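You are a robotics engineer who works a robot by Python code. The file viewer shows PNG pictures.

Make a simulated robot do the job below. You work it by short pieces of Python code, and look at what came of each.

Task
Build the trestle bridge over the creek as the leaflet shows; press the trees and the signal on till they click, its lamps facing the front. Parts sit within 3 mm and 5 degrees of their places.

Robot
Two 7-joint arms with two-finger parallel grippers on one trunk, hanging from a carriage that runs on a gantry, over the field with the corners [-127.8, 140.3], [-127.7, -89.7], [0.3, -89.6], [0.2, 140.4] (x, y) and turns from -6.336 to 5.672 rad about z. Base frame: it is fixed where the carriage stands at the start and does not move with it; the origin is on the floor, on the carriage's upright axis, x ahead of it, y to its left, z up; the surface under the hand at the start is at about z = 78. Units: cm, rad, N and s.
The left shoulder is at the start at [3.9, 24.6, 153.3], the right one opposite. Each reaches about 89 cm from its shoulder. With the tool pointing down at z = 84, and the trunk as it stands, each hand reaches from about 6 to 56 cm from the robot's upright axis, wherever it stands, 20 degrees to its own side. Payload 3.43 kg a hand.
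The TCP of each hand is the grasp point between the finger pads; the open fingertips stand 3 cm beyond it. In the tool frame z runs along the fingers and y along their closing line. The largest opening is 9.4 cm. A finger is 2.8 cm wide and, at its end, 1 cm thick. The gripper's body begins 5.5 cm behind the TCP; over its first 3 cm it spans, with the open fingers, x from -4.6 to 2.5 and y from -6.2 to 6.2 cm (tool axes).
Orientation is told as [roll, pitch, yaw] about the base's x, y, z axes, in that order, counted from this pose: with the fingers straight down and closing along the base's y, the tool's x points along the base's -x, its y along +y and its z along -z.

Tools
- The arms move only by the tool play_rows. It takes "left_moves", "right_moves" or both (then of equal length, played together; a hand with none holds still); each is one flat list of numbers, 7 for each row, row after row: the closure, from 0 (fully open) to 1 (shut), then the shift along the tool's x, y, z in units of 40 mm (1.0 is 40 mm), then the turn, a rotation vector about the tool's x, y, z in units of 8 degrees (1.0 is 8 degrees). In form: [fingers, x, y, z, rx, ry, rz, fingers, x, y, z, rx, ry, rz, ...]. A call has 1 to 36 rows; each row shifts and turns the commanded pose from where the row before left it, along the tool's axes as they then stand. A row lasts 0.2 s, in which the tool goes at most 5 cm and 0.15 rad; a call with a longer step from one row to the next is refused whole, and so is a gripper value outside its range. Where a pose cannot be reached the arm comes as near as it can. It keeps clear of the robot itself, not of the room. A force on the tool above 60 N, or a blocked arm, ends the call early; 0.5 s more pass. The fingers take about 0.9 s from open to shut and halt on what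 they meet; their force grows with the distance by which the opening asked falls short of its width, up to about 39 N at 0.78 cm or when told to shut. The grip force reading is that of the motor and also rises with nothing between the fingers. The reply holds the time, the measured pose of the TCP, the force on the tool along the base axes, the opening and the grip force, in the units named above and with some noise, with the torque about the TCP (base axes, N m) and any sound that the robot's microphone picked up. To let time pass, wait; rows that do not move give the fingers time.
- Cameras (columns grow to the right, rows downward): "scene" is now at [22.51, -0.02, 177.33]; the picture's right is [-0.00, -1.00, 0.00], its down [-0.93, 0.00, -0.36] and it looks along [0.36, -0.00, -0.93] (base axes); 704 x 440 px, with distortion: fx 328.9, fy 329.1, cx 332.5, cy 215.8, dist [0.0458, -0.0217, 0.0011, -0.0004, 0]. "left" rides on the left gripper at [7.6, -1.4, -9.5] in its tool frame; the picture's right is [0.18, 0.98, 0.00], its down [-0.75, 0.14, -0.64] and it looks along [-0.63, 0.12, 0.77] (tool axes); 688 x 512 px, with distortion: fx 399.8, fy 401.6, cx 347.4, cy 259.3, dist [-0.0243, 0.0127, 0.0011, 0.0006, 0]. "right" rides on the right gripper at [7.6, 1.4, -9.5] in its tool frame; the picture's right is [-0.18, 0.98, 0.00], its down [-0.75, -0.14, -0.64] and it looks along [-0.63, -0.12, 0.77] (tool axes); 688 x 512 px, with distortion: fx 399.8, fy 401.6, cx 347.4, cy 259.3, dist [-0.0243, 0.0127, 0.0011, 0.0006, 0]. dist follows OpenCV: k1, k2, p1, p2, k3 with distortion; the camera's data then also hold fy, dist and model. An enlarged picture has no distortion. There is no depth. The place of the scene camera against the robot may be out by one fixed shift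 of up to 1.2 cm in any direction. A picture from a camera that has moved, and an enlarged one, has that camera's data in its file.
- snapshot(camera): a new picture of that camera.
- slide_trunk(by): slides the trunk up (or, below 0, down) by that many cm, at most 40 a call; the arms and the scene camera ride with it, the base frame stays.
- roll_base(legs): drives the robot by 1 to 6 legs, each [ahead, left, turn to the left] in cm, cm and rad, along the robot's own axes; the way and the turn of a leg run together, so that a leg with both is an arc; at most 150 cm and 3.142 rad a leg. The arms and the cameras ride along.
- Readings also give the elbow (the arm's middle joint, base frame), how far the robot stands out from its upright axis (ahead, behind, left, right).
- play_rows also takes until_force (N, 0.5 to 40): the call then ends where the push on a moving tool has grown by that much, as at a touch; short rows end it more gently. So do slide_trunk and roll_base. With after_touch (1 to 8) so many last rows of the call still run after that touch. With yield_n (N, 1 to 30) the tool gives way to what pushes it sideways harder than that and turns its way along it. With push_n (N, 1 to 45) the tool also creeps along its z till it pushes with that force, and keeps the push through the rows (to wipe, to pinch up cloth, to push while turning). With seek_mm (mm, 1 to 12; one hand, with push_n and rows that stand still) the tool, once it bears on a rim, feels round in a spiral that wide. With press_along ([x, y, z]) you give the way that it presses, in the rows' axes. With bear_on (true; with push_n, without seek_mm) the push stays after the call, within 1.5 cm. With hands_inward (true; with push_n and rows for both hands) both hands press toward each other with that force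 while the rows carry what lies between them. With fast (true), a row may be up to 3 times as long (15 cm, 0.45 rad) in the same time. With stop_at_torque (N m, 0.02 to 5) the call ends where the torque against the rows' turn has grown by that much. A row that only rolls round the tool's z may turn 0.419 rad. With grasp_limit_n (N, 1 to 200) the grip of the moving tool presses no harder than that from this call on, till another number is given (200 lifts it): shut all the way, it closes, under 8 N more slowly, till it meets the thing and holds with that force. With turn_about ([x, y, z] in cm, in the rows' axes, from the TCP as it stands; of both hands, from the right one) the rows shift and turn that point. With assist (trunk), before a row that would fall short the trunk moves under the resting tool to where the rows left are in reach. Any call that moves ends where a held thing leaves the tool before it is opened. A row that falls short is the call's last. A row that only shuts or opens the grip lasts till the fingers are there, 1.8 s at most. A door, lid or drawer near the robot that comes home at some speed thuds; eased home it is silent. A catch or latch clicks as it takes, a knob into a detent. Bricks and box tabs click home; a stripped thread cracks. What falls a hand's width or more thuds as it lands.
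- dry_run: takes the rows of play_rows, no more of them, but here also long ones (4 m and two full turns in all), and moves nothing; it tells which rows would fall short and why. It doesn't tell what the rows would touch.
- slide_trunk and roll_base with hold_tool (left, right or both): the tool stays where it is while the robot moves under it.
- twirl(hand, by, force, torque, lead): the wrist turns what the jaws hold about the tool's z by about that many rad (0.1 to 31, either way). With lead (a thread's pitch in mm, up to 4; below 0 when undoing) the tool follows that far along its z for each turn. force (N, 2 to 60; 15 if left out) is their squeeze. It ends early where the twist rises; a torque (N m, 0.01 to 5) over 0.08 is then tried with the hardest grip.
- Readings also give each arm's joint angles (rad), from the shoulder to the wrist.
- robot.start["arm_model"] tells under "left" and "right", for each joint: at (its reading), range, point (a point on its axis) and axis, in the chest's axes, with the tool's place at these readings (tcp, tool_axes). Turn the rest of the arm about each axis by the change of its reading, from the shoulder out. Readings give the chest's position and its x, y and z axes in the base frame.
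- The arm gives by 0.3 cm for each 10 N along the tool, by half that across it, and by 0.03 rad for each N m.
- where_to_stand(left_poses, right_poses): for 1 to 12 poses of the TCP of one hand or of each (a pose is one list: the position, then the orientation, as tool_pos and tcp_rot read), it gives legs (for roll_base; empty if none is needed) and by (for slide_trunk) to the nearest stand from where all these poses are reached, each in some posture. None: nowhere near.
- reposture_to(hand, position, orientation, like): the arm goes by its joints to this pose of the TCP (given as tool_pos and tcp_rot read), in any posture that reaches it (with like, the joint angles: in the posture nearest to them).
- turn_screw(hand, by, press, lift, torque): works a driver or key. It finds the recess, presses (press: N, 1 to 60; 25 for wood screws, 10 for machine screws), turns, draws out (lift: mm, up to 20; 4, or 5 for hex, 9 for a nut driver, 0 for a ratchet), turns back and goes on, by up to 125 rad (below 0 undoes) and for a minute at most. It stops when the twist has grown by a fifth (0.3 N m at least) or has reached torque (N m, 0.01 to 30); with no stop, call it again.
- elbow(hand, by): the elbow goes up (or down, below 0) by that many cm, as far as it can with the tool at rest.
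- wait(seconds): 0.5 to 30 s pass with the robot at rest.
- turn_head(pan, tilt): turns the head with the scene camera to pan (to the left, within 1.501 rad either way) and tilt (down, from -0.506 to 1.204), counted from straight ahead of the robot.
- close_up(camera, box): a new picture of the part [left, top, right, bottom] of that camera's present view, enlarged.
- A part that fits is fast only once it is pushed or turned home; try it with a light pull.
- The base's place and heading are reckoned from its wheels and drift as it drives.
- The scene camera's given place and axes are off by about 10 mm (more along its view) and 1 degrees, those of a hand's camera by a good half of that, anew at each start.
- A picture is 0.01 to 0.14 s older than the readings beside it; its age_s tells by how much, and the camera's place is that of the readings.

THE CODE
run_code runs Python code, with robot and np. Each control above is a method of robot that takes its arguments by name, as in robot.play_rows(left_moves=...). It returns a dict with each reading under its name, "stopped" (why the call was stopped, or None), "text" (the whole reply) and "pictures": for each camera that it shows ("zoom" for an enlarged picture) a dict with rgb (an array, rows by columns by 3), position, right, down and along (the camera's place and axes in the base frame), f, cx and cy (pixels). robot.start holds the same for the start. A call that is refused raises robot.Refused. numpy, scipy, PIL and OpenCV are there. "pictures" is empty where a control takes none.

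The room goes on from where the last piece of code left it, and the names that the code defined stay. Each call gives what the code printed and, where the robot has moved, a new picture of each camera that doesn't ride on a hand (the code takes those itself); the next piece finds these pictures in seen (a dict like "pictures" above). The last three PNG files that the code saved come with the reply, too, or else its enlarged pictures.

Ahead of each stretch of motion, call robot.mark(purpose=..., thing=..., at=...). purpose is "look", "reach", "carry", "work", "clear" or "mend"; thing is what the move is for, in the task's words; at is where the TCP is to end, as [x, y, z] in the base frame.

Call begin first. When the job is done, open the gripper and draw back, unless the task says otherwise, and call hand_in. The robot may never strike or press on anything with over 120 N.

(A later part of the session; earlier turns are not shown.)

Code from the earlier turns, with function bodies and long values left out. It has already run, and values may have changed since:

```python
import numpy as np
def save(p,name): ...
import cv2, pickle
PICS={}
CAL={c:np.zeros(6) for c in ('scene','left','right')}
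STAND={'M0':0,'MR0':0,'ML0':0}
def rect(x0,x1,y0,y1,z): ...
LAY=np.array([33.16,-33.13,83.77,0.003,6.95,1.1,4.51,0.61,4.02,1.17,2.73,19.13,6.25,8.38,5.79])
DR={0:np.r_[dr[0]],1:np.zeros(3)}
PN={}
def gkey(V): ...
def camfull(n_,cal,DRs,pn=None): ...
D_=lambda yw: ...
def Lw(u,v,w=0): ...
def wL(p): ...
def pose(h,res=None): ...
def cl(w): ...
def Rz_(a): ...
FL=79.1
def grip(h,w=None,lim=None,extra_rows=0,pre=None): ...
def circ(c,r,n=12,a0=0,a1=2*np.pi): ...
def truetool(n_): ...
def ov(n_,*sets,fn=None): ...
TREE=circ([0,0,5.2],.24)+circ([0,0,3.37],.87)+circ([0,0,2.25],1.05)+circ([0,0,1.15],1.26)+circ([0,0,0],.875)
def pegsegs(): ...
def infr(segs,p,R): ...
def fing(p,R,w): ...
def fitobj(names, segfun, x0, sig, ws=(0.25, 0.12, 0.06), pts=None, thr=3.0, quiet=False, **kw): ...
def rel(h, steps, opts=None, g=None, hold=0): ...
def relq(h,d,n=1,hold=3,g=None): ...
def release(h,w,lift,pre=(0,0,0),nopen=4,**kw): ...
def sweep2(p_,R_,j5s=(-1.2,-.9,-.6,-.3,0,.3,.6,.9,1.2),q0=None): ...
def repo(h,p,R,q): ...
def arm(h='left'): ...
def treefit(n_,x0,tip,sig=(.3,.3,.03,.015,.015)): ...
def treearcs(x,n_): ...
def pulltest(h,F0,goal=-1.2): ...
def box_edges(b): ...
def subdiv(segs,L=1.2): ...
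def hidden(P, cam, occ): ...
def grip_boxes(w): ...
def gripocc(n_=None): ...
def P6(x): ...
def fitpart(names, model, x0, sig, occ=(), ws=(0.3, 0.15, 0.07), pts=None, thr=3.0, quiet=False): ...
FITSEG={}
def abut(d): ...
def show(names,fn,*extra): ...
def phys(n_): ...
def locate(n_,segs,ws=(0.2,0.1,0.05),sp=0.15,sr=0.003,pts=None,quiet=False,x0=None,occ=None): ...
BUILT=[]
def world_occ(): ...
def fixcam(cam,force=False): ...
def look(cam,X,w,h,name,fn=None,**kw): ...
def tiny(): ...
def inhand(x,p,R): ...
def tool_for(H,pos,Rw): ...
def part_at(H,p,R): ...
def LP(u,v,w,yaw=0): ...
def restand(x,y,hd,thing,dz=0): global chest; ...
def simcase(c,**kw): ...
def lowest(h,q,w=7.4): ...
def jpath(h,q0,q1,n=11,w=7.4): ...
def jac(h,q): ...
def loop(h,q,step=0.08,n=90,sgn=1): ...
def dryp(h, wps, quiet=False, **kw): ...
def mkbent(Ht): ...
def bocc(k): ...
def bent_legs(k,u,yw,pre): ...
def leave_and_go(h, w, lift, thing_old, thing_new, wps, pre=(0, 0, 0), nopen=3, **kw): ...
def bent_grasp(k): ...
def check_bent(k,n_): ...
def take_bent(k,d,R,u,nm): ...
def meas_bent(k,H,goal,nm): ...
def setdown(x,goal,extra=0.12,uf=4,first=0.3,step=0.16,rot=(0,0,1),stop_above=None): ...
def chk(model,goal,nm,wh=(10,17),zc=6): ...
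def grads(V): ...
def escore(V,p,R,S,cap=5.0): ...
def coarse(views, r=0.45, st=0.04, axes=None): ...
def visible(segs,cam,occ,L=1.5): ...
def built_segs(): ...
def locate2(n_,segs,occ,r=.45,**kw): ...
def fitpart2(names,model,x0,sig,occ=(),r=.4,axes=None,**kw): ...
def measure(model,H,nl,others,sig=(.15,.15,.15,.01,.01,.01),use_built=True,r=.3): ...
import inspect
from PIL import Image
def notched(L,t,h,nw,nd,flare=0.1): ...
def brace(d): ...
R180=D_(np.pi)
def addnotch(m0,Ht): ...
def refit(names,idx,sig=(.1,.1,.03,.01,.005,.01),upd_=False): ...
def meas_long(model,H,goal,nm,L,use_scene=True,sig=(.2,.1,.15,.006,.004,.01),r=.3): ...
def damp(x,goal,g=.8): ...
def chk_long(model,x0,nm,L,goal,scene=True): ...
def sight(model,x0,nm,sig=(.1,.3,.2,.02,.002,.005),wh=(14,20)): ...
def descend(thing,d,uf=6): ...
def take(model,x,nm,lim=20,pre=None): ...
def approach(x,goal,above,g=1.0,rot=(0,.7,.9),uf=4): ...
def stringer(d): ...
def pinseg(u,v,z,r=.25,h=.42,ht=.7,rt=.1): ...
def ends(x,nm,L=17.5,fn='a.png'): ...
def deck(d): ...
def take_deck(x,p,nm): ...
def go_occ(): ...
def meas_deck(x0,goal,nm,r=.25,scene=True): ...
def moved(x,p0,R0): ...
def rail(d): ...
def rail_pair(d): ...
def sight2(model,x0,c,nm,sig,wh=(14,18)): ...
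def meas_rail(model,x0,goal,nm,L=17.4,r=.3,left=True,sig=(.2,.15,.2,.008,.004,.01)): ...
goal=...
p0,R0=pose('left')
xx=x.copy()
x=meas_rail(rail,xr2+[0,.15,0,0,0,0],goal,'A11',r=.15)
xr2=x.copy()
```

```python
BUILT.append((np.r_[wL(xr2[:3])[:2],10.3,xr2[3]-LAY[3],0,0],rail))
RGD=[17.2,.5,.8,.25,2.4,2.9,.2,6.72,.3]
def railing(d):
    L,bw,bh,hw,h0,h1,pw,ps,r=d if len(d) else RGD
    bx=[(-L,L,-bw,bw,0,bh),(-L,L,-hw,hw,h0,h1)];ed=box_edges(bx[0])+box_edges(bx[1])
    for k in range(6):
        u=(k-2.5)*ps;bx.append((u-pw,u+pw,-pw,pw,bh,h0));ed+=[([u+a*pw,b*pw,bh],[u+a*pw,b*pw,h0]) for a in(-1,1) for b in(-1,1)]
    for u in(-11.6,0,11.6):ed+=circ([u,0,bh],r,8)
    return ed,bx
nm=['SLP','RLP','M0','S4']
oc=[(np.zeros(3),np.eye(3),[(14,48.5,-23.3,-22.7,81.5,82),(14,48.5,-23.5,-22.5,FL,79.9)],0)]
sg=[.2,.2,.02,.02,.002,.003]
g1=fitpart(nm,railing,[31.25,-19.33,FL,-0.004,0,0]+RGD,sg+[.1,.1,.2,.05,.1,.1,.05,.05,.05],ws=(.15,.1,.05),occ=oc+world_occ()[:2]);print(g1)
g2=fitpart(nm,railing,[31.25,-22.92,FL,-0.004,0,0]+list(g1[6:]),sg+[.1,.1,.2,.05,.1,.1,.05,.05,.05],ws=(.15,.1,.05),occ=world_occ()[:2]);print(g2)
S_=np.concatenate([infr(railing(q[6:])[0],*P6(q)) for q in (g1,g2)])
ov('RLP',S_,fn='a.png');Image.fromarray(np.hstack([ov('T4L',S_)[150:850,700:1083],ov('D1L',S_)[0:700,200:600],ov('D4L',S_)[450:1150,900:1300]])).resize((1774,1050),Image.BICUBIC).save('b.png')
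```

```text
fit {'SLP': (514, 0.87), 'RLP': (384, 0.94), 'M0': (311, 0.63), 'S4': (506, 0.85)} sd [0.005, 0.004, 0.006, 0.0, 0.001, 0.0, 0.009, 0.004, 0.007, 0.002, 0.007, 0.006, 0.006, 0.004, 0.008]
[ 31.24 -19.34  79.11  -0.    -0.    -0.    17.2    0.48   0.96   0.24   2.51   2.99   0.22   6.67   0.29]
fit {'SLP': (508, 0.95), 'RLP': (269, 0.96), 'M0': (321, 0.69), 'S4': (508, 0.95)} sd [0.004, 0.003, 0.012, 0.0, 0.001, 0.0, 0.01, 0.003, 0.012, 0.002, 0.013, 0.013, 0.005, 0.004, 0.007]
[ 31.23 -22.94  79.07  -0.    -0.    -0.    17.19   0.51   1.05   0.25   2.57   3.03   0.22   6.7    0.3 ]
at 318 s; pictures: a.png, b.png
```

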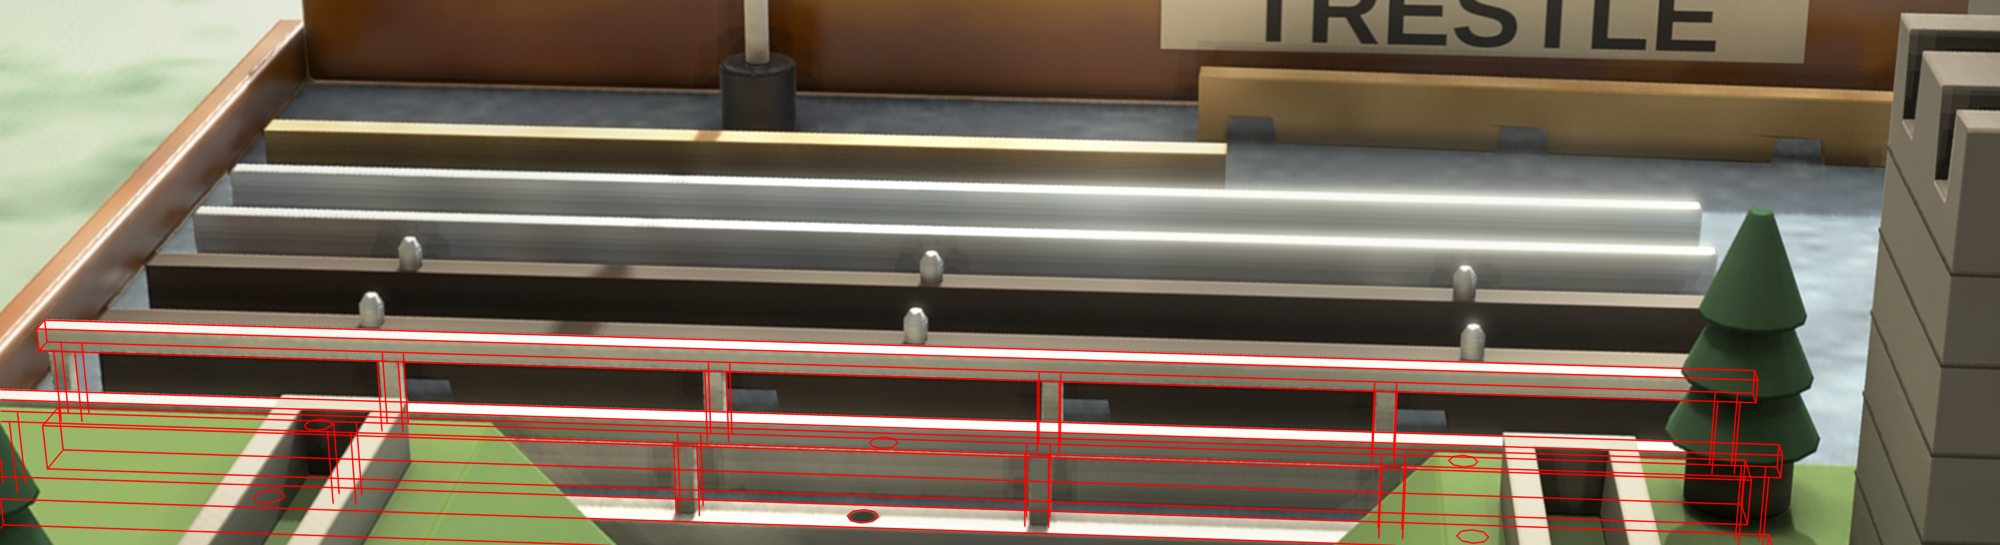

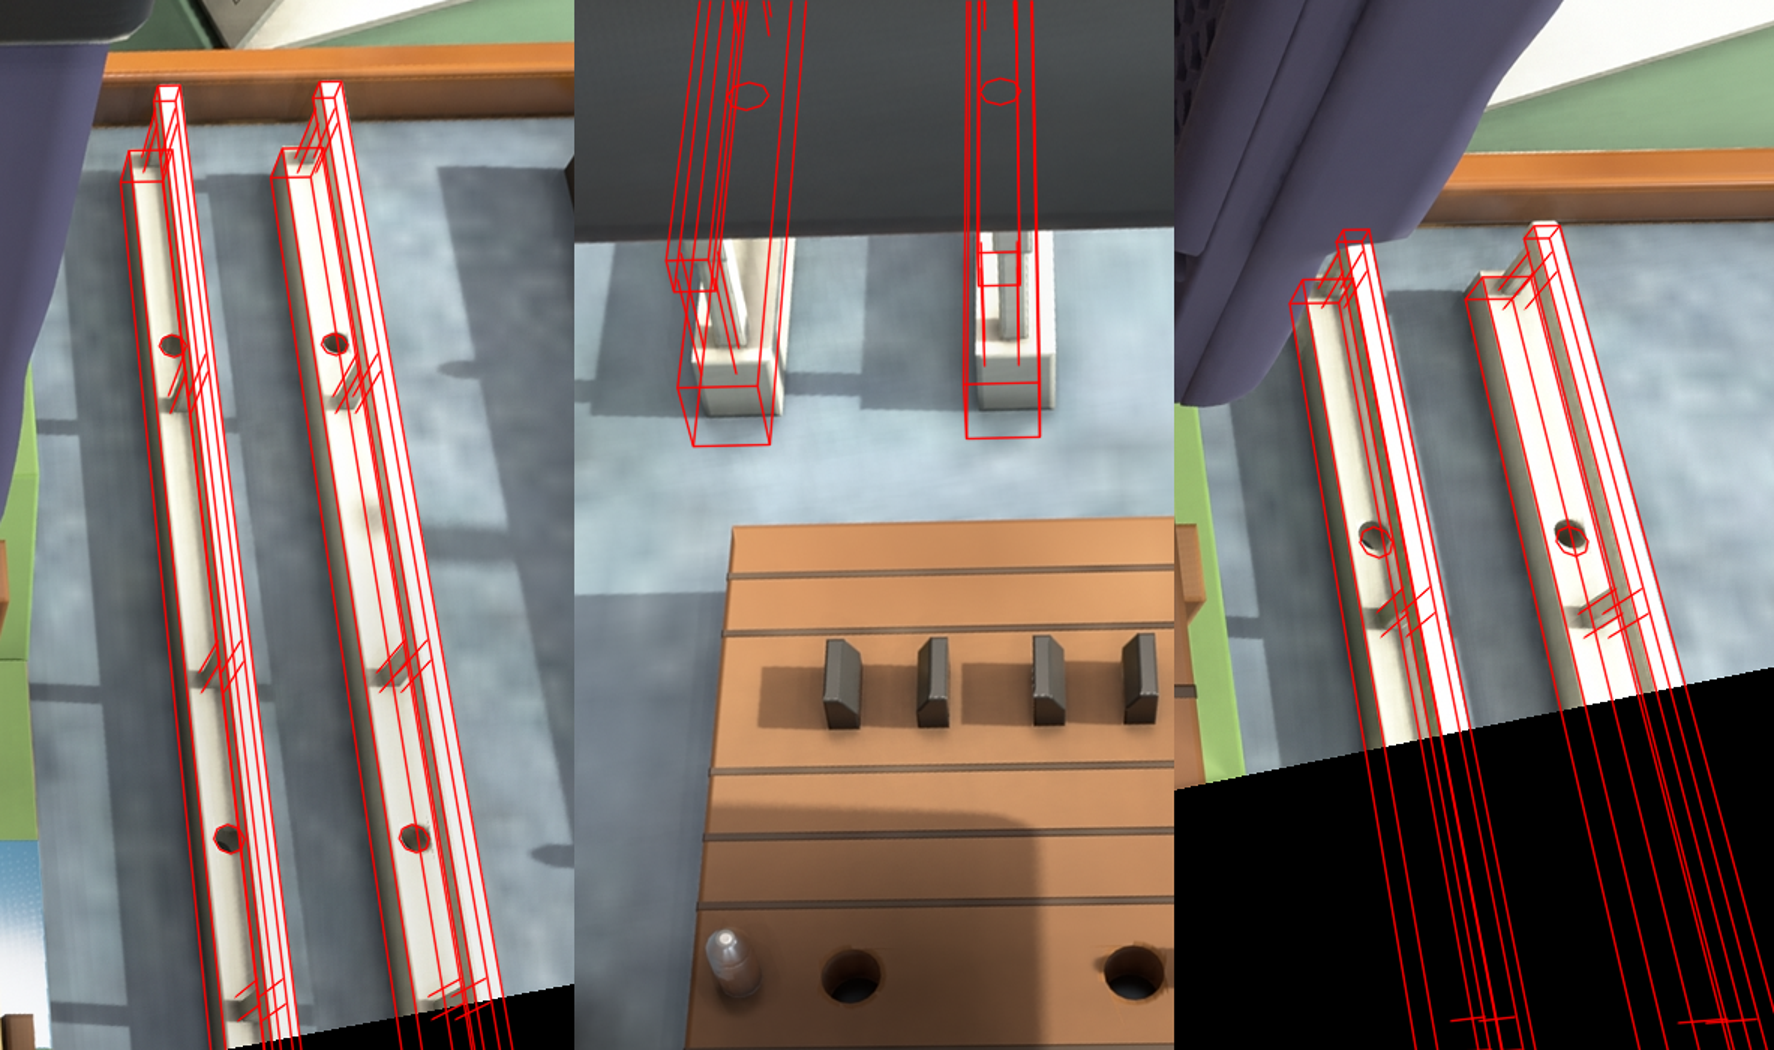

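```python
RGD=[17.2,.5,1.0,.25,2.5,3.0,.22,6.69,.3]
g1=np.r_[g1[:2],FL,g1[3],0,0];g2=np.r_[g2[:2],FL,g2[3],0,0]
look('right',[25.55,2.95,90.8],3.5,5,'RSg',px=800)
ims=[PICS['RSg']['rgb']]
for k in ('Sg','Sg2'):
    im=PICS[k]['rgb'];print(k,im.shape,PICS[k]['cam'],STAND.get(k));ims.append(cv2.resize(im,(int(im.shape[1]*800/im.shape[0]),800)))
Image.fromarray(np.hstack(ims)).save('a.png')
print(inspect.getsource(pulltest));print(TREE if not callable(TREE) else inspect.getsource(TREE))
```

```text
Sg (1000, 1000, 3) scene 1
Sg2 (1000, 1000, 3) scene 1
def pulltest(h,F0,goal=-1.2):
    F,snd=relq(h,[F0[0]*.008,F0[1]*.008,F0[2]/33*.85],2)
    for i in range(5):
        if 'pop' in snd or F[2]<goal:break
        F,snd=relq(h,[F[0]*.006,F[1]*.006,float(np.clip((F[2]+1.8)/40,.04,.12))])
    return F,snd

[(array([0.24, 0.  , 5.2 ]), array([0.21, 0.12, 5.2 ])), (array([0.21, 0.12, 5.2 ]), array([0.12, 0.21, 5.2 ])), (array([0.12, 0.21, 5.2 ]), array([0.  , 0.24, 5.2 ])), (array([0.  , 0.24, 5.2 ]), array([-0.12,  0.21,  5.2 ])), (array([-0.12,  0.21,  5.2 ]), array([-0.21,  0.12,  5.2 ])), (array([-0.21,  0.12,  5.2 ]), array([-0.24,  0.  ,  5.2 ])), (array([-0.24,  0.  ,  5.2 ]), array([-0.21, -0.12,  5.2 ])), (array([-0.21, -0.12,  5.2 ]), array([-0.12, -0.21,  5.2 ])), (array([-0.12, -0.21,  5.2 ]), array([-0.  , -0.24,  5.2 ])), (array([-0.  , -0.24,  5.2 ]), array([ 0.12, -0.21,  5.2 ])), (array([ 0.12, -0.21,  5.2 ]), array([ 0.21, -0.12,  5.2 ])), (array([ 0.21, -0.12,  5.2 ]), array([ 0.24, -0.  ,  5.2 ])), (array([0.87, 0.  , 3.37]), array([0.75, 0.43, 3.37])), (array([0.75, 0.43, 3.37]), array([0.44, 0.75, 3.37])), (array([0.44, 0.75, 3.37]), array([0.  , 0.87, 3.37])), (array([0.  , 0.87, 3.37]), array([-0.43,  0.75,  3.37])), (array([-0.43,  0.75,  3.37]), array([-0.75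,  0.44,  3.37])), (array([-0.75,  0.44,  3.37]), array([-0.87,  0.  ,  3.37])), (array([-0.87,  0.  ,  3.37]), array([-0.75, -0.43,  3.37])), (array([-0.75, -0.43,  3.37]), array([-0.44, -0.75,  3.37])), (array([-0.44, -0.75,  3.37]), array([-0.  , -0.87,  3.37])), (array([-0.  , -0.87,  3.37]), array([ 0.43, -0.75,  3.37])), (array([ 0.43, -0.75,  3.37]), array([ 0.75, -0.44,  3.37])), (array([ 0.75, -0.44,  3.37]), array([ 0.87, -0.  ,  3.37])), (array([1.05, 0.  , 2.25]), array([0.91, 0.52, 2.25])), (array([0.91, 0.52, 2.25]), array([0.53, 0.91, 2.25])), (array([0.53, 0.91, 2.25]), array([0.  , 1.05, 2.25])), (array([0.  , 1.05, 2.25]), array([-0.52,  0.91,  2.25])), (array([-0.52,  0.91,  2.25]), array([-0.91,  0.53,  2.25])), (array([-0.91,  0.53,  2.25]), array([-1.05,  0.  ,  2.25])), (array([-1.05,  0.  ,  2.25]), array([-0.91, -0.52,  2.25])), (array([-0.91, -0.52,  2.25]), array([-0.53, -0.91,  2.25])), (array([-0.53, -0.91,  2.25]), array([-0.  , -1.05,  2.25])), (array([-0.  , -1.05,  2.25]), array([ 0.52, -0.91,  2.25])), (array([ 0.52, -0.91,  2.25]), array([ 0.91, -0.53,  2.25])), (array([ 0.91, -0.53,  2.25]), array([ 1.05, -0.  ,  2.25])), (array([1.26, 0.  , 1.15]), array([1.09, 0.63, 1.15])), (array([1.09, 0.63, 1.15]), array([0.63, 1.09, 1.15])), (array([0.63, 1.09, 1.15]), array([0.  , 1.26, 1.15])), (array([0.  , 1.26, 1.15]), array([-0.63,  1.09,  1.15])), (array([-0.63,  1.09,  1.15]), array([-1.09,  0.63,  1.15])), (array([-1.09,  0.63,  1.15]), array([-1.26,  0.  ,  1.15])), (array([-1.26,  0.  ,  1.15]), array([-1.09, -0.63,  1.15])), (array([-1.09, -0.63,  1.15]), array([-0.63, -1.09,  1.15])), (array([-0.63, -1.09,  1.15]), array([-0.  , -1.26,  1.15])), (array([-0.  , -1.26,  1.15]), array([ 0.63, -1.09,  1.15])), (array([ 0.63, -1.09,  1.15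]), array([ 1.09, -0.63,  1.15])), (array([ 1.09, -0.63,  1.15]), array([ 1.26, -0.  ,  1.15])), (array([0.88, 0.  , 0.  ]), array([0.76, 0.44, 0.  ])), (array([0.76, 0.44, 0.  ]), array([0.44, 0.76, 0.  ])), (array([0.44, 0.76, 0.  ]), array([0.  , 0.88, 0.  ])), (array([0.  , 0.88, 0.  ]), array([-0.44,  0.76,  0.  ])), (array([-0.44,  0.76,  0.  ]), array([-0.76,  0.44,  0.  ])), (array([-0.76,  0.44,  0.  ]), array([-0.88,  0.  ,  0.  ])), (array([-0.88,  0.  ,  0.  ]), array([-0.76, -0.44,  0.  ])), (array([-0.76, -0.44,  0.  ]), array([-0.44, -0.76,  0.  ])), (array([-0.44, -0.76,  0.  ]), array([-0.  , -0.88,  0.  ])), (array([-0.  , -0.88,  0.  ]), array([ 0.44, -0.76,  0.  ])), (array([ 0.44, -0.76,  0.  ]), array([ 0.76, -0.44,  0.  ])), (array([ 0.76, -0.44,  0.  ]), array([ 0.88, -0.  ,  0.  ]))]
at 318 s; pictures: none, as the robot has not moved
```

```python
import os;print(os.getcwd(),[ (f,os.path.getsize(f)) for f in os.listdir('.') if f.endswith('.png')])
print([i.shape for i in ims],[i.dtype for i in ims])
save(PICS['RSg'],'s1.png'); save(PICS['Sg'],'s2.png')
```

```text
/workdir/runs/start0 [('r.png', 542147), ('t.png', 69), ('a.png', 1649921), ('M0.png', 1791675), ('MR0.png', 1464981), ('c.png', 1816890), ('M1a.png', 1471590), ('M1.png', 1263959), ('ML0.png', 886884), ('l.png', 416168), ('z.png', 337239), ('b.png', 1661995)]
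[(800, 560, 3), (800, 800, 3), (800, 800, 3)] [dtype('uint8'), dtype('uint8'), dtype('uint8')]
at 318 s; pictures: s1.png, s2.png
```

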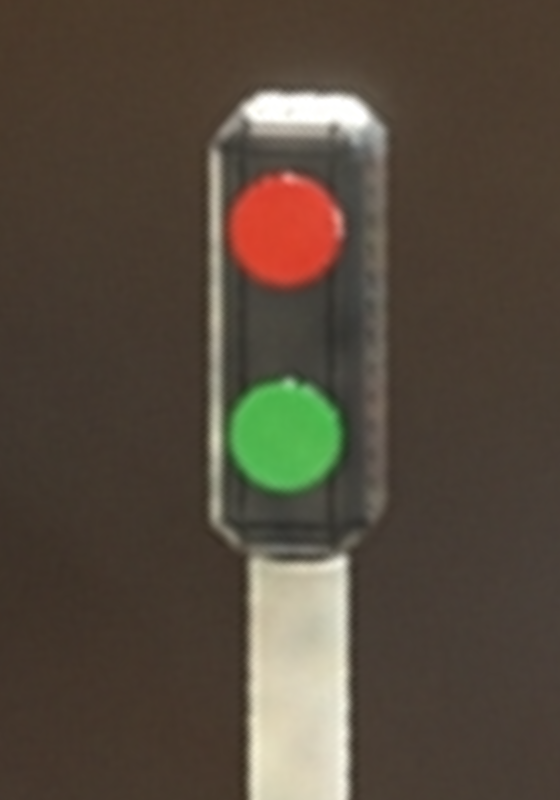

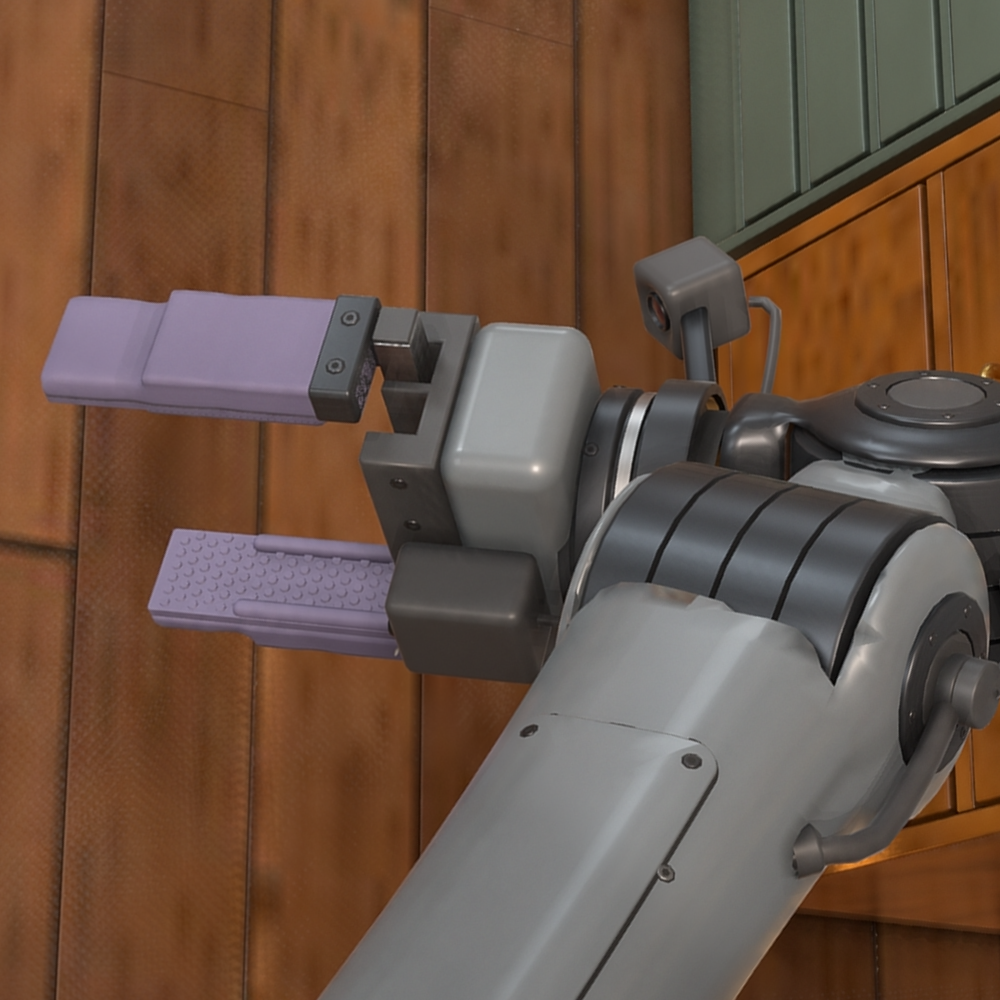

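```python
SGD=[.95,1.85,.31,10.6,13.4,.5,.35,11.35,12.65,.62]
def sig_segs(x,n_,occ=None,d=None):
    rb,hb,rp,z0,z1,hw,rl,l1,l2,ly=(x[6:] if len(x)>6 else SGD);a,B=P6(x)
    cam=camfull(n_,CAL,DR,PN.get(gkey(PICS[n_])))[0];c=B.T@(cam-a);th=np.arctan2(c[1],c[0]);t=np.array([-np.sin(th),np.cos(th),0])
    ed=circ([0,0,0],rb,8,th-1.45,th+1.45)+circ([0,0,hb],rb,14,th-2.6,th+2.6)
    for s in(-1,1):
        ed+=[(s*rb*t+[0,0,.1],s*rb*t+[0,0,hb-.1])];zs=np.linspace(hb+.6,z0-.3,7);ed+=[(s*rp*t+[0,0,zs[i]],s*rp*t+[0,0,zs[i+1]]) for i in range(6)]
    if c[1]<-abs(c[0]) and abs(c[2]-12)<.8*abs(c[1]):
        for l in(l1,l2):
            P=[[rl*np.cos(k),-ly,l+rl*np.sin(k)] for k in np.linspace(0,2*np.pi,9)];ed+=[(P[i],P[i+1]) for i in range(8)]
        for s in(-1,1):ed+=[([s*hw,s*np.sign(c[0])*.3,z0+.25],[s*hw,s*np.sign(c[0])*.3,z1-.25])]
        ed+=[([-.3,.3,z1],[.3,.3,z1]),([-.3,-.3,z0],[.3,-.3,z0])]
    elif c[2]>3*np.hypot(c[0],c[1]):ed+=rect(-.3,.3,-.3,.3,z1)
    return infr(ed,a,B)
def fit_sig(names,x0,sig,occ=(),ws=(.2,.1,.05)):
    x0=np.array(x0,float);vis={}
    for n_ in names:
        s=sig_segs(x0,n_);cam=camfull(n_,CAL,DR)[0];oc=list(occ)+[(*P6(x0),[(-.45,.45,-.45,.45,10.7,13.3)],0.1)]
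        vis[n_]=~(hidden(s[:,0]*.8+s[:,1]*.2,cam,oc)|hidden(s[:,0]*.2+s[:,1]*.8,cam,oc))
    x=fitobj(names,lambda x,n_:sig_segs(x,n_)[vis[n_]],x0,np.array(sig,float),ws=ws,nmax=4)
    FITSEG.update({n_:sig_segs(x,n_)[vis[n_]] for n_ in names});return x
xs=fit_sig(['RSg','RLP','M0'],[25.53,2.97,FL,0,0,0]+SGD,[.2,.2,.02,.1,.002,.002]+[.05,.1,.05,.2,.2,.05,.05,.2,.2,.02],occ=[(np.zeros(3),np.eye(3),[(14,38,-3.4,-2.6,FL,80.9)],0)]);print(xs,np.degrees(xs[3]))
Image.fromarray(np.hstack([ov('RSg',FITSEG['RSg']),cv2.resize(ov('RLP',FITSEG['RLP'])[0:160,680:840],(800,800)),cv2.resize(ov('M0',FITSEG['M0'])[990:1090,225:285],(480,800))])).save('a.png')
R90=D_(np.pi/2);p,R=pose('left');pg=Lw(17,-4.7,0)
dryp('left',[[(p+[0,0,3.5],R),((25.5,2.5,100),R90),((25.5,3,93.2),R90)],[((26,2,101),R90),((45,-25,112),R90),((pg[0],pg[1]-.5,112),R90),(pg+[0,0,14],R90)],[(pg+[0,0,18],R90),((33,-21,95),R180),((31.2,-19.3,83.8),R180)]])
```

```text
fit {'RSg': (86, 0.6), 'RLP': (30, 0.97), 'M0': (8, 0.5)} sd [0.012, 0.042, 0.019, 0.007, 0.002, 0.001, 0.013, 0.024, 0.004, 0.021, 0.021, 0.004, 0.002, 0.021, 0.021, 0.02]
[25.52  2.99 79.1   0.02 -0.    0.    0.96  1.83  0.31 10.58 13.43  0.52  0.37 11.44 12.74  0.62] 1.0308079146965277
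[10, 22, 33] left hand would fall short: row 13, 14, 15, 16, 17, 18 (row 13: joint 4 at its end (1 is at the shoulder); short by 5.5 cm and 0.0 rad; another posture of the arm reaches the last pose; with assist the robot looks for a place from which the rows are in reach)
at 318 s; pictures: scene, a.png
```

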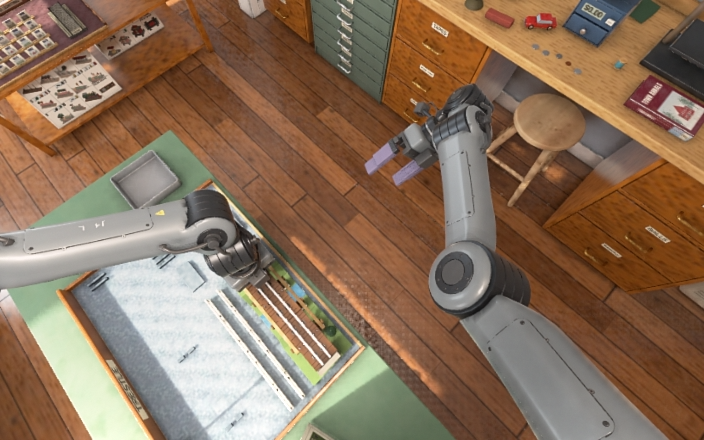

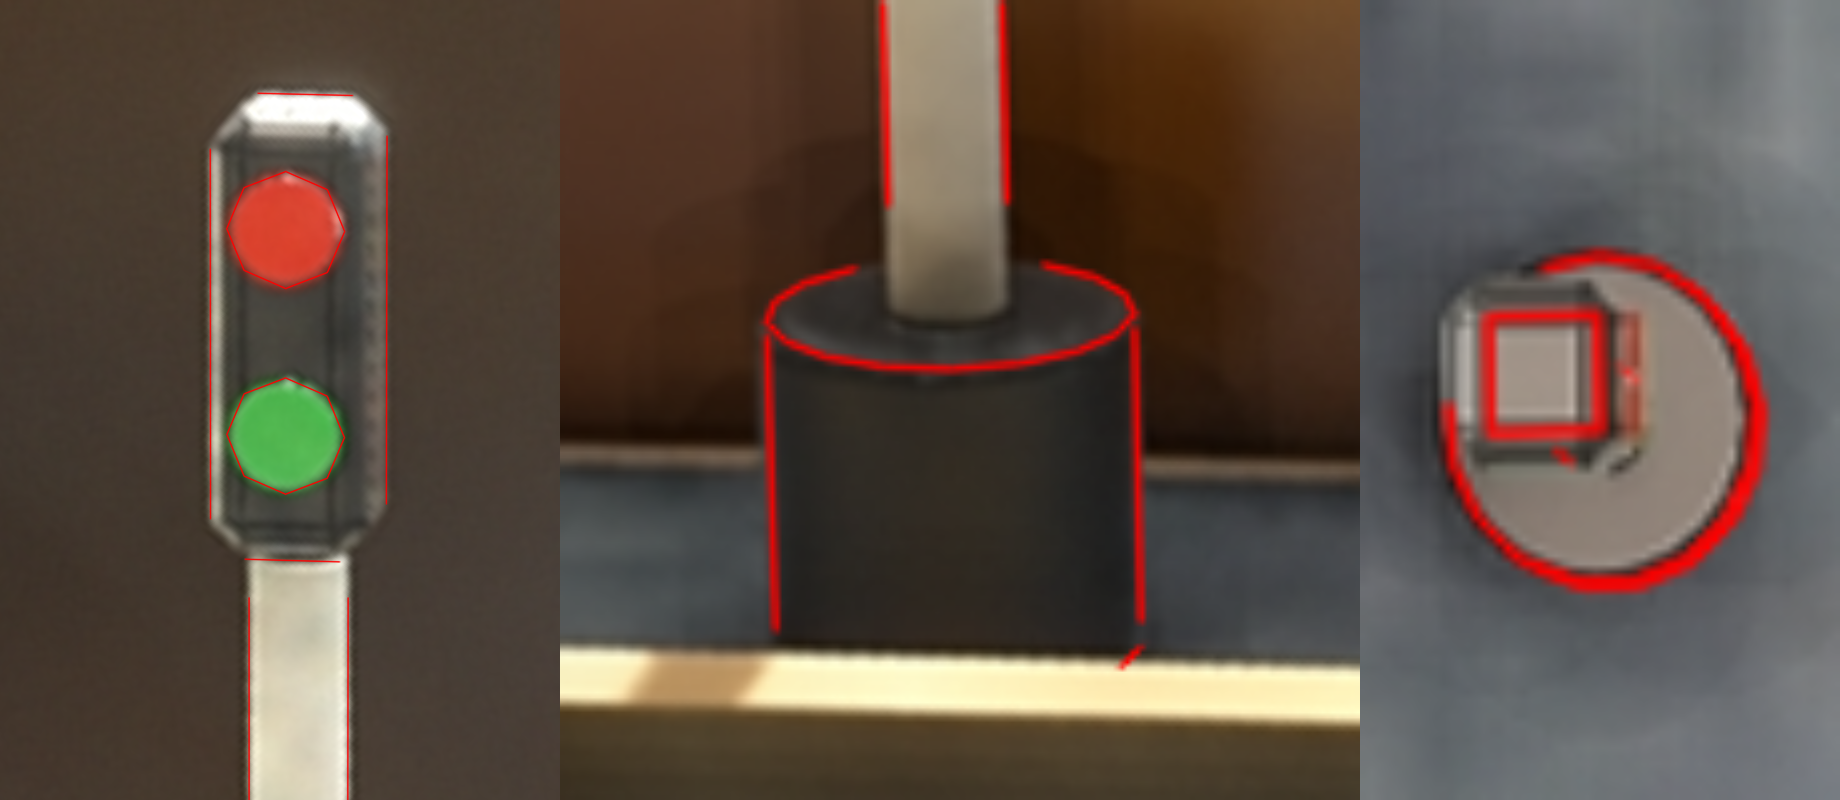

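```python
SGD=[.96,1.83,.31,10.58,13.43,.52,.37,11.44,12.74,.62];xs=np.r_[xs[:2],FL,0,0,0]
p,R=pose('left')
for Rq in (R90,D_(-np.pi/2)):
    dryp('left',[[(p+[0,0,3.5],R),((33,-14,100),Rq),((25.5,2.5,99),Rq),((25.5,3,93.2),Rq)],[((26,2.5,96),Rq),((50,-8,99),Rq),((57,-28,100.3),Rq),((55.5,-39.5,100.3),Rq),(pg+[0,0,16.3],Rq),(pg+[0,0,13.8],Rq)],[(pg+[0,0,18],Rq),((36,-24,99),R180),((31.2,-19.3,88),R180),((31.2,-19.3,83.8),R180)]])
```

```text
[8, 16, 24] every row is in reach
[8, 16, 24] every row is in reach
at 318 s; pictures: scene
```

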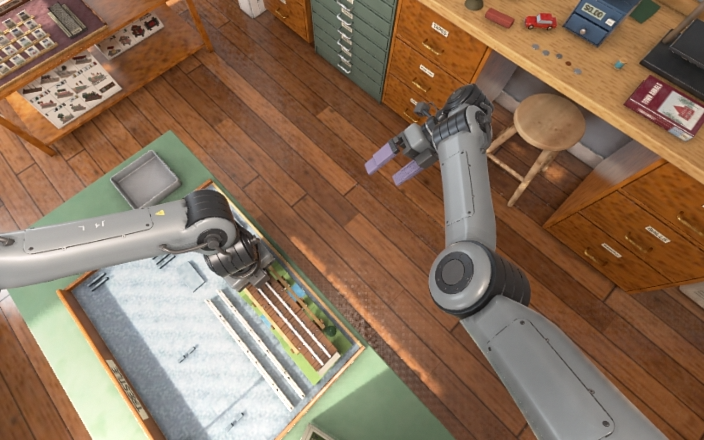

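```python
r=leave_and_go('left',1.3,3.5,'rail','signal',[((26.5,-1,100),R90,cl(3.0)),((xs[0],xs[1],98.6),R90,cl(3.0)),((xs[0],xs[1],96.8),R90,cl(3.0))],blend=2.5,nopen=2)
look('left',xs[:3]+[0,0,10],10,14,'G1L',px=1100,up=[0,1,0]);look('right',xs[:3]+[0,0,15],8,10,'G1R',px=1100)
x=fit_sig(['G1L'],xs,[.3,.3,.15,.05,.003,.003],occ=[gripocc()],ws=(.3,.15,.06));p,R=truetool('G1L');print(x[:3]-xs[:3],'head - tool',x[:3]+P6(x)[1]@[0,0,12]-p)
Image.fromarray(np.hstack([ov('G1L',FITSEG['G1L']),PICS['G1R']['rgb']])).save('a.png')
look('right',Lw(0,0,5),42,18,'RBR',px=2000);look('scene',Lw(0,0,8),14,42,'SBR',px=2000)
refit(['SBR','RBR'],range(10,len(BUILT)),upd_=True)
```

```text
left pos [25.42  3.03 96.57] rot [-0.004, 0.002, 1.573] F [-0.1, -0.4, 0.6] M [-0.03, 0.0, 0.0] w 3.0 gf 0.1 elb [41.71, 18.53, 143.65] stop None
   left joints allow a turn about the tool's z of: [0.524, -5.411]
   q [0.576, 1.611, -2.246, 2.361, 0.141, -0.754, -2.506] card clearance 18.0 tool [25.45  2.97 96.66] chest z 145.84
fit {'G1L': (88, 0.75)} sd [0.006, 0.018, 0.075, 0.023, 0.002, 0.001]
[-0.23  0.07 -0.09] head - tool [-0.18  0.1  -5.64]
locate fix_scene shift [-0.    0.    0.01] rot [ 0.    0.   -0.01] 201 in1 0.99
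10 [-11.62  -0.1    9.62] [0.04 0.05 0.06] top [-11.62  -0.11  10.9 ]
11 [ 0.01 -0.07  9.61] [0.51 0.08 0.08] top [ 0.01 -0.07 10.89]
12 [11.63  0.01  9.59] [ 0.29 -0.11  0.03] top [11.63  0.01 10.87]
13 [ 0.01  1.14 10.26] [0.36 2.02 0.03] top [ 0.01  1.1  11.37]
14 [ 0.05 -1.06 10.25] [0.17 2.06 0.04] top [ 0.05 -1.1  11.36]
at 323 s; pictures: scene, a.png
```

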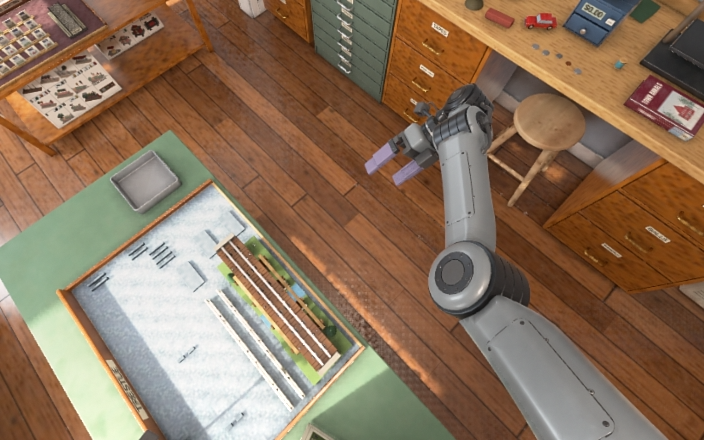

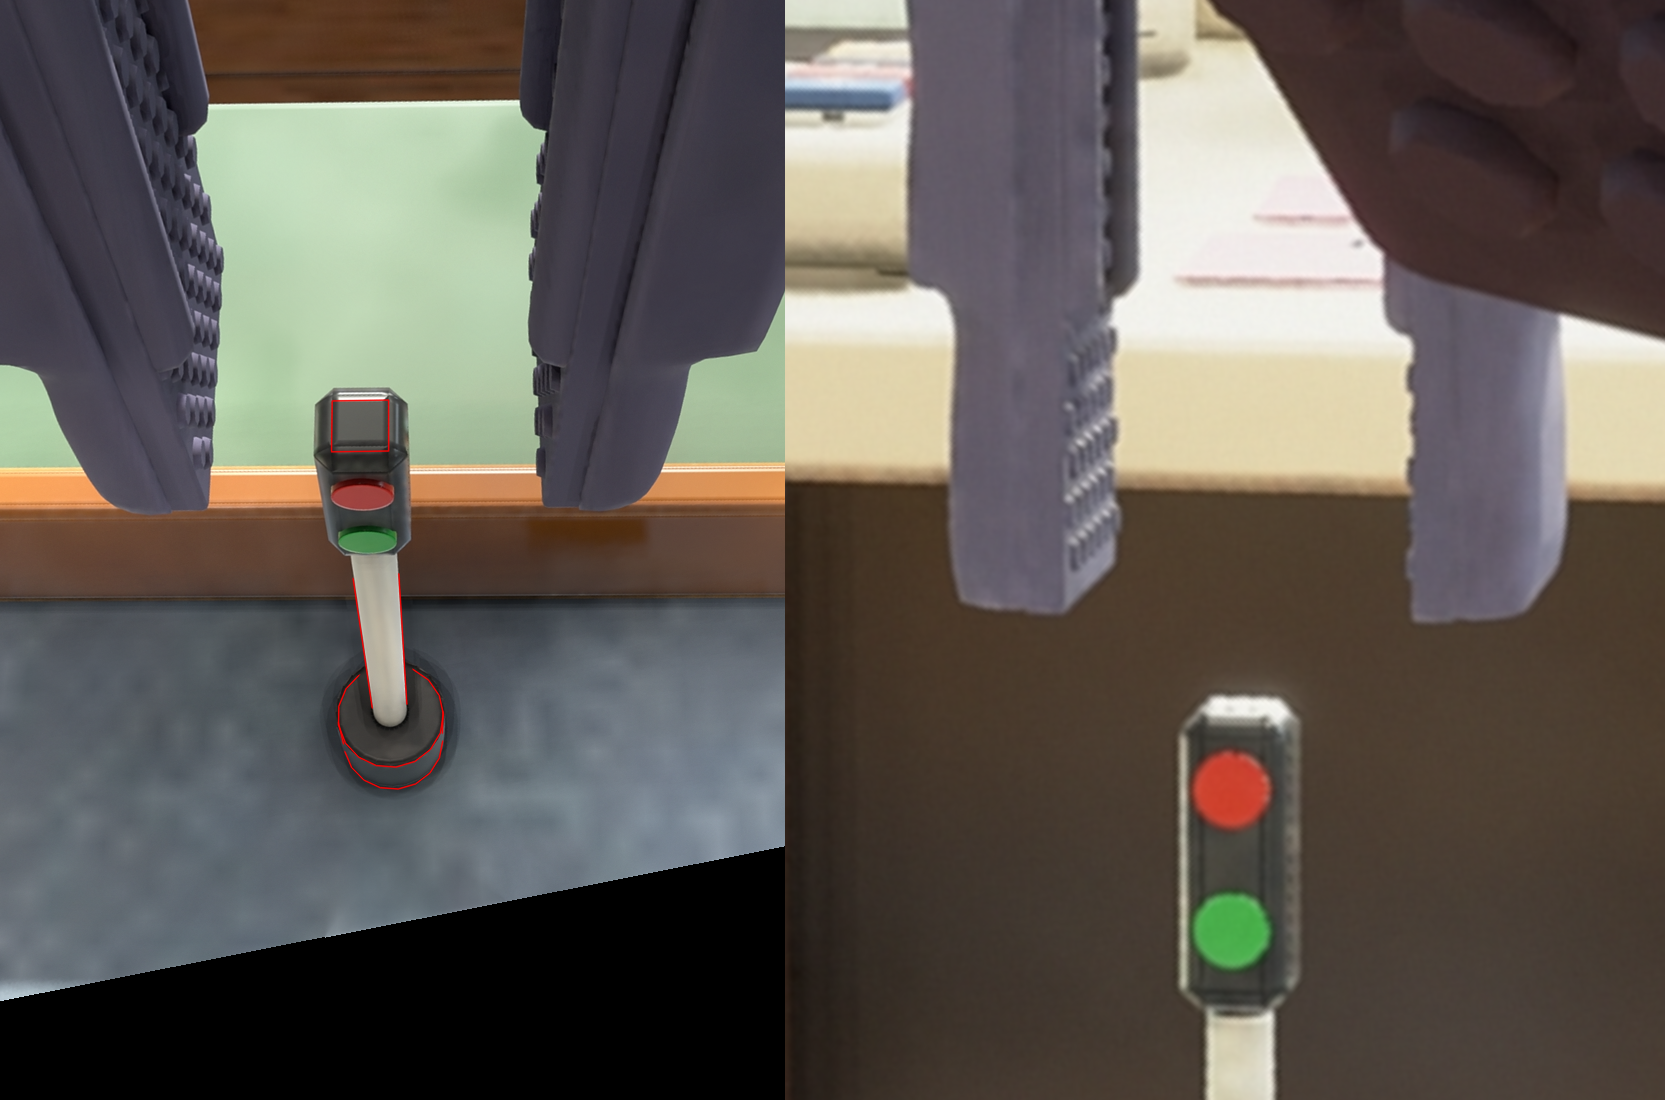

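```python
r=descend('signal',np.array([-0.19,0.08,-3.35]))
look('left',xs[:3]+[0,0,10],10,14,'G2L',px=1100,up=[0,1,0]);look('right',xs[:3]+[0,0,13],8,10,'G2R',px=1100)
x=fit_sig(['G2L'],xs,[.3,.3,.15,.05,.003,.003],occ=[gripocc()],ws=(.3,.15,.06));p,R=truetool('G2L');print(x[:3]-xs[:3],'head - tool',x[:3]+P6(x)[1]@[0,0,12]-p,np.degrees(x[3:]))
Image.fromarray(np.hstack([ov('G2L',FITSEG['G2L']),PICS['G2R']['rgb']])).save('a.png')
```

```text
left pos [25.14  3.   93.3 ] rot [-0.004, 0.003, 1.573] F [-0.8, -0.9, -0.5] M [0.01, 0.0, 0.01] w 3.0 gf 0.1 elb [42.97, 16.83, 140.54] stop None
   left joints allow a turn about the tool's z of: [0.524, -5.411]
   moved [-0.22 -0.04 -3.17]
fit {'G2L': (99, 0.83)} sd [0.006, 0.016, 0.058, 0.023, 0.002, 0.001]
[-0.22 -0.   -0.06] head - tool [ 0.05  0.07 -2.45] [ 0.05 -0.08 -0.12]
at 325 s; pictures: scene, a.png
```

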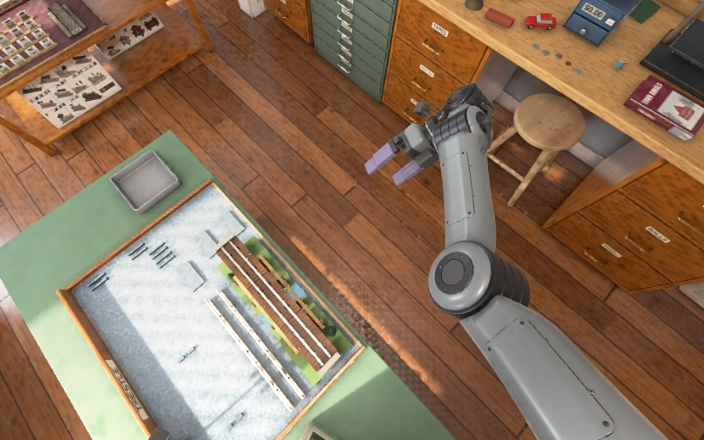

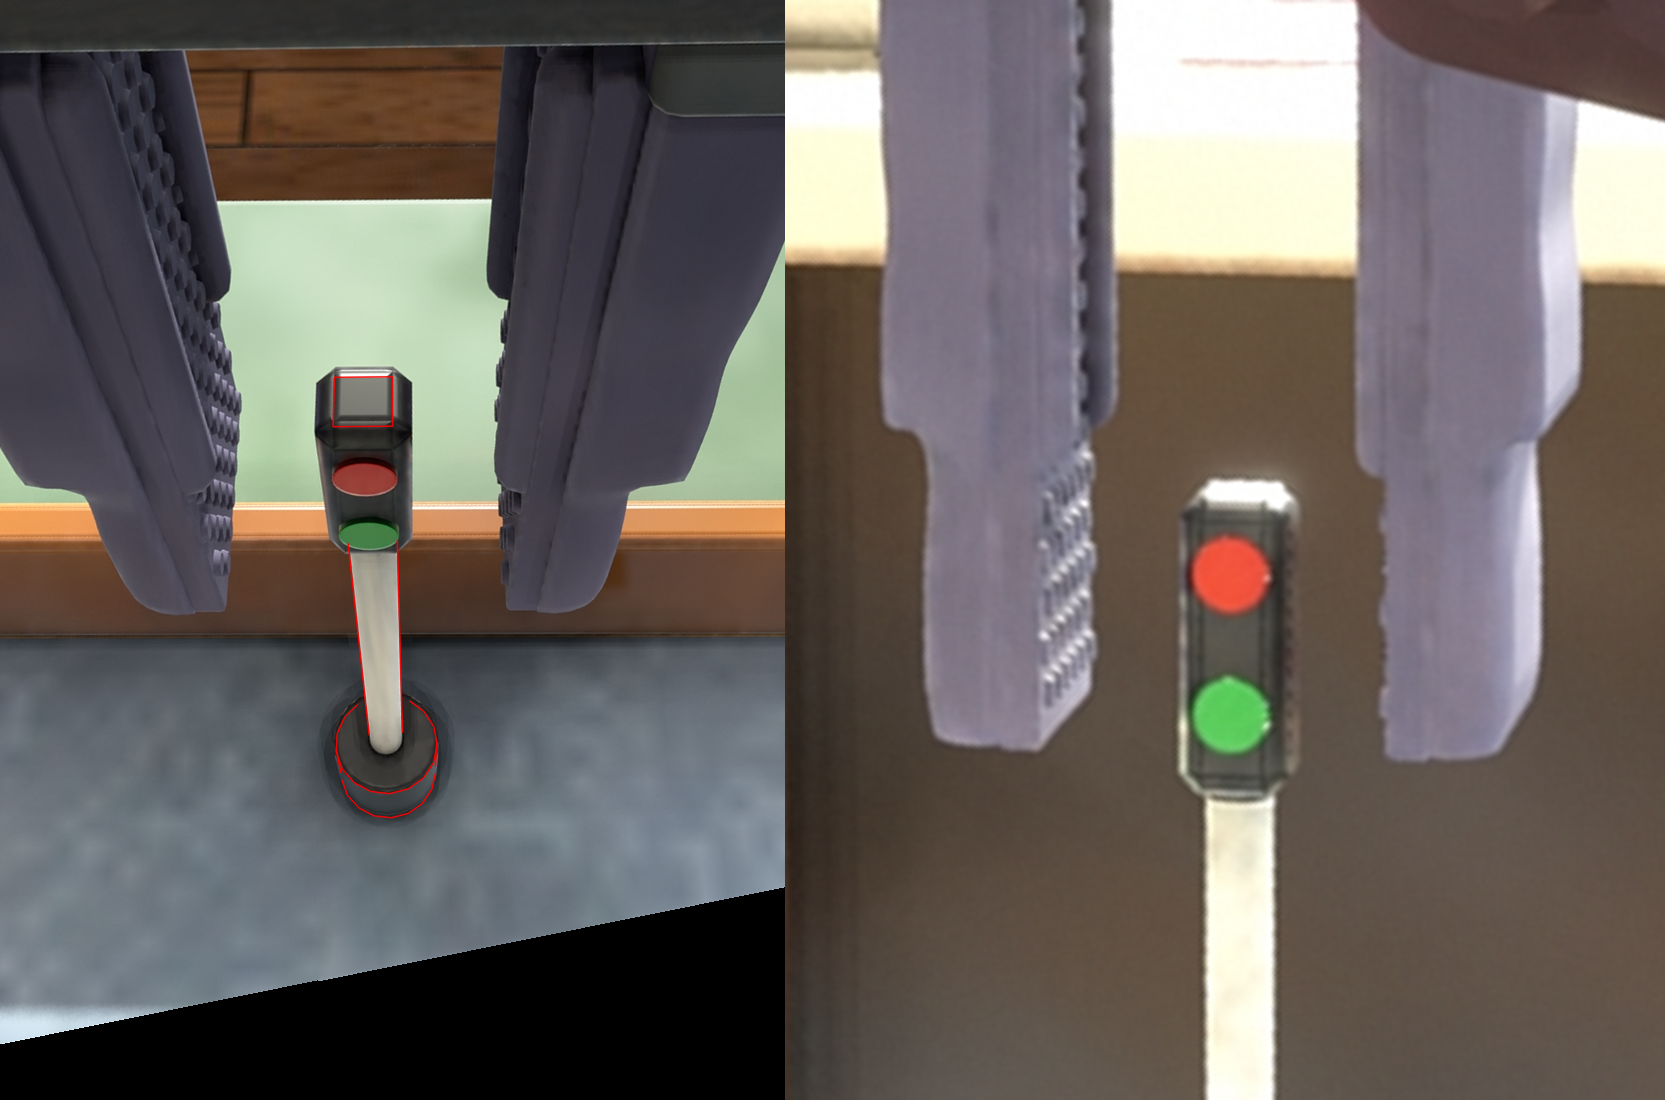

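```python
r=grip('left',None,35,extra_rows=1,pre=(0.03,0.03,-0.25))
look('left',xs[:3]+[0,0,10],10,14,'G3L',px=1100,up=[0,1,0]);look('right',xs[:3]+[0,0,13],8,10,'G3R',px=1100)
x=fit_sig(['G3L'],x+[0,0,0.1,0,0,0],[.3,.3,.03,.02,.005,.005],occ=go_occ(),ws=(.2,.1,.06));p,R=truetool('G3L');H=inhand(x,p,R);print(H[0],np.degrees(x[3:]))
Image.fromarray(np.hstack([ov('G3L',FITSEG['G3L']),PICS['G3R']['rgb']])).save('a.png')
```

```text
left pos [25.18  3.08 93.04] rot [-0.004, 0.002, 1.573] F [-0.1, 0.3, -1.3] M [0.02, 0.0, -0.02] w 0.87 gf 34.2 elb [42.92, 16.7, 140.69] stop None
   left joints allow a turn about the tool's z of: [0.524, -5.411]
fit {'G3L': (75, 0.79)} sd [0.007, 0.013, 0.029, 0.02, 0.004, 0.001]
[-0.03 -0.02 14.06] [-0.04 -0.02 -0.21]
at 327 s; pictures: scene, a.png
```

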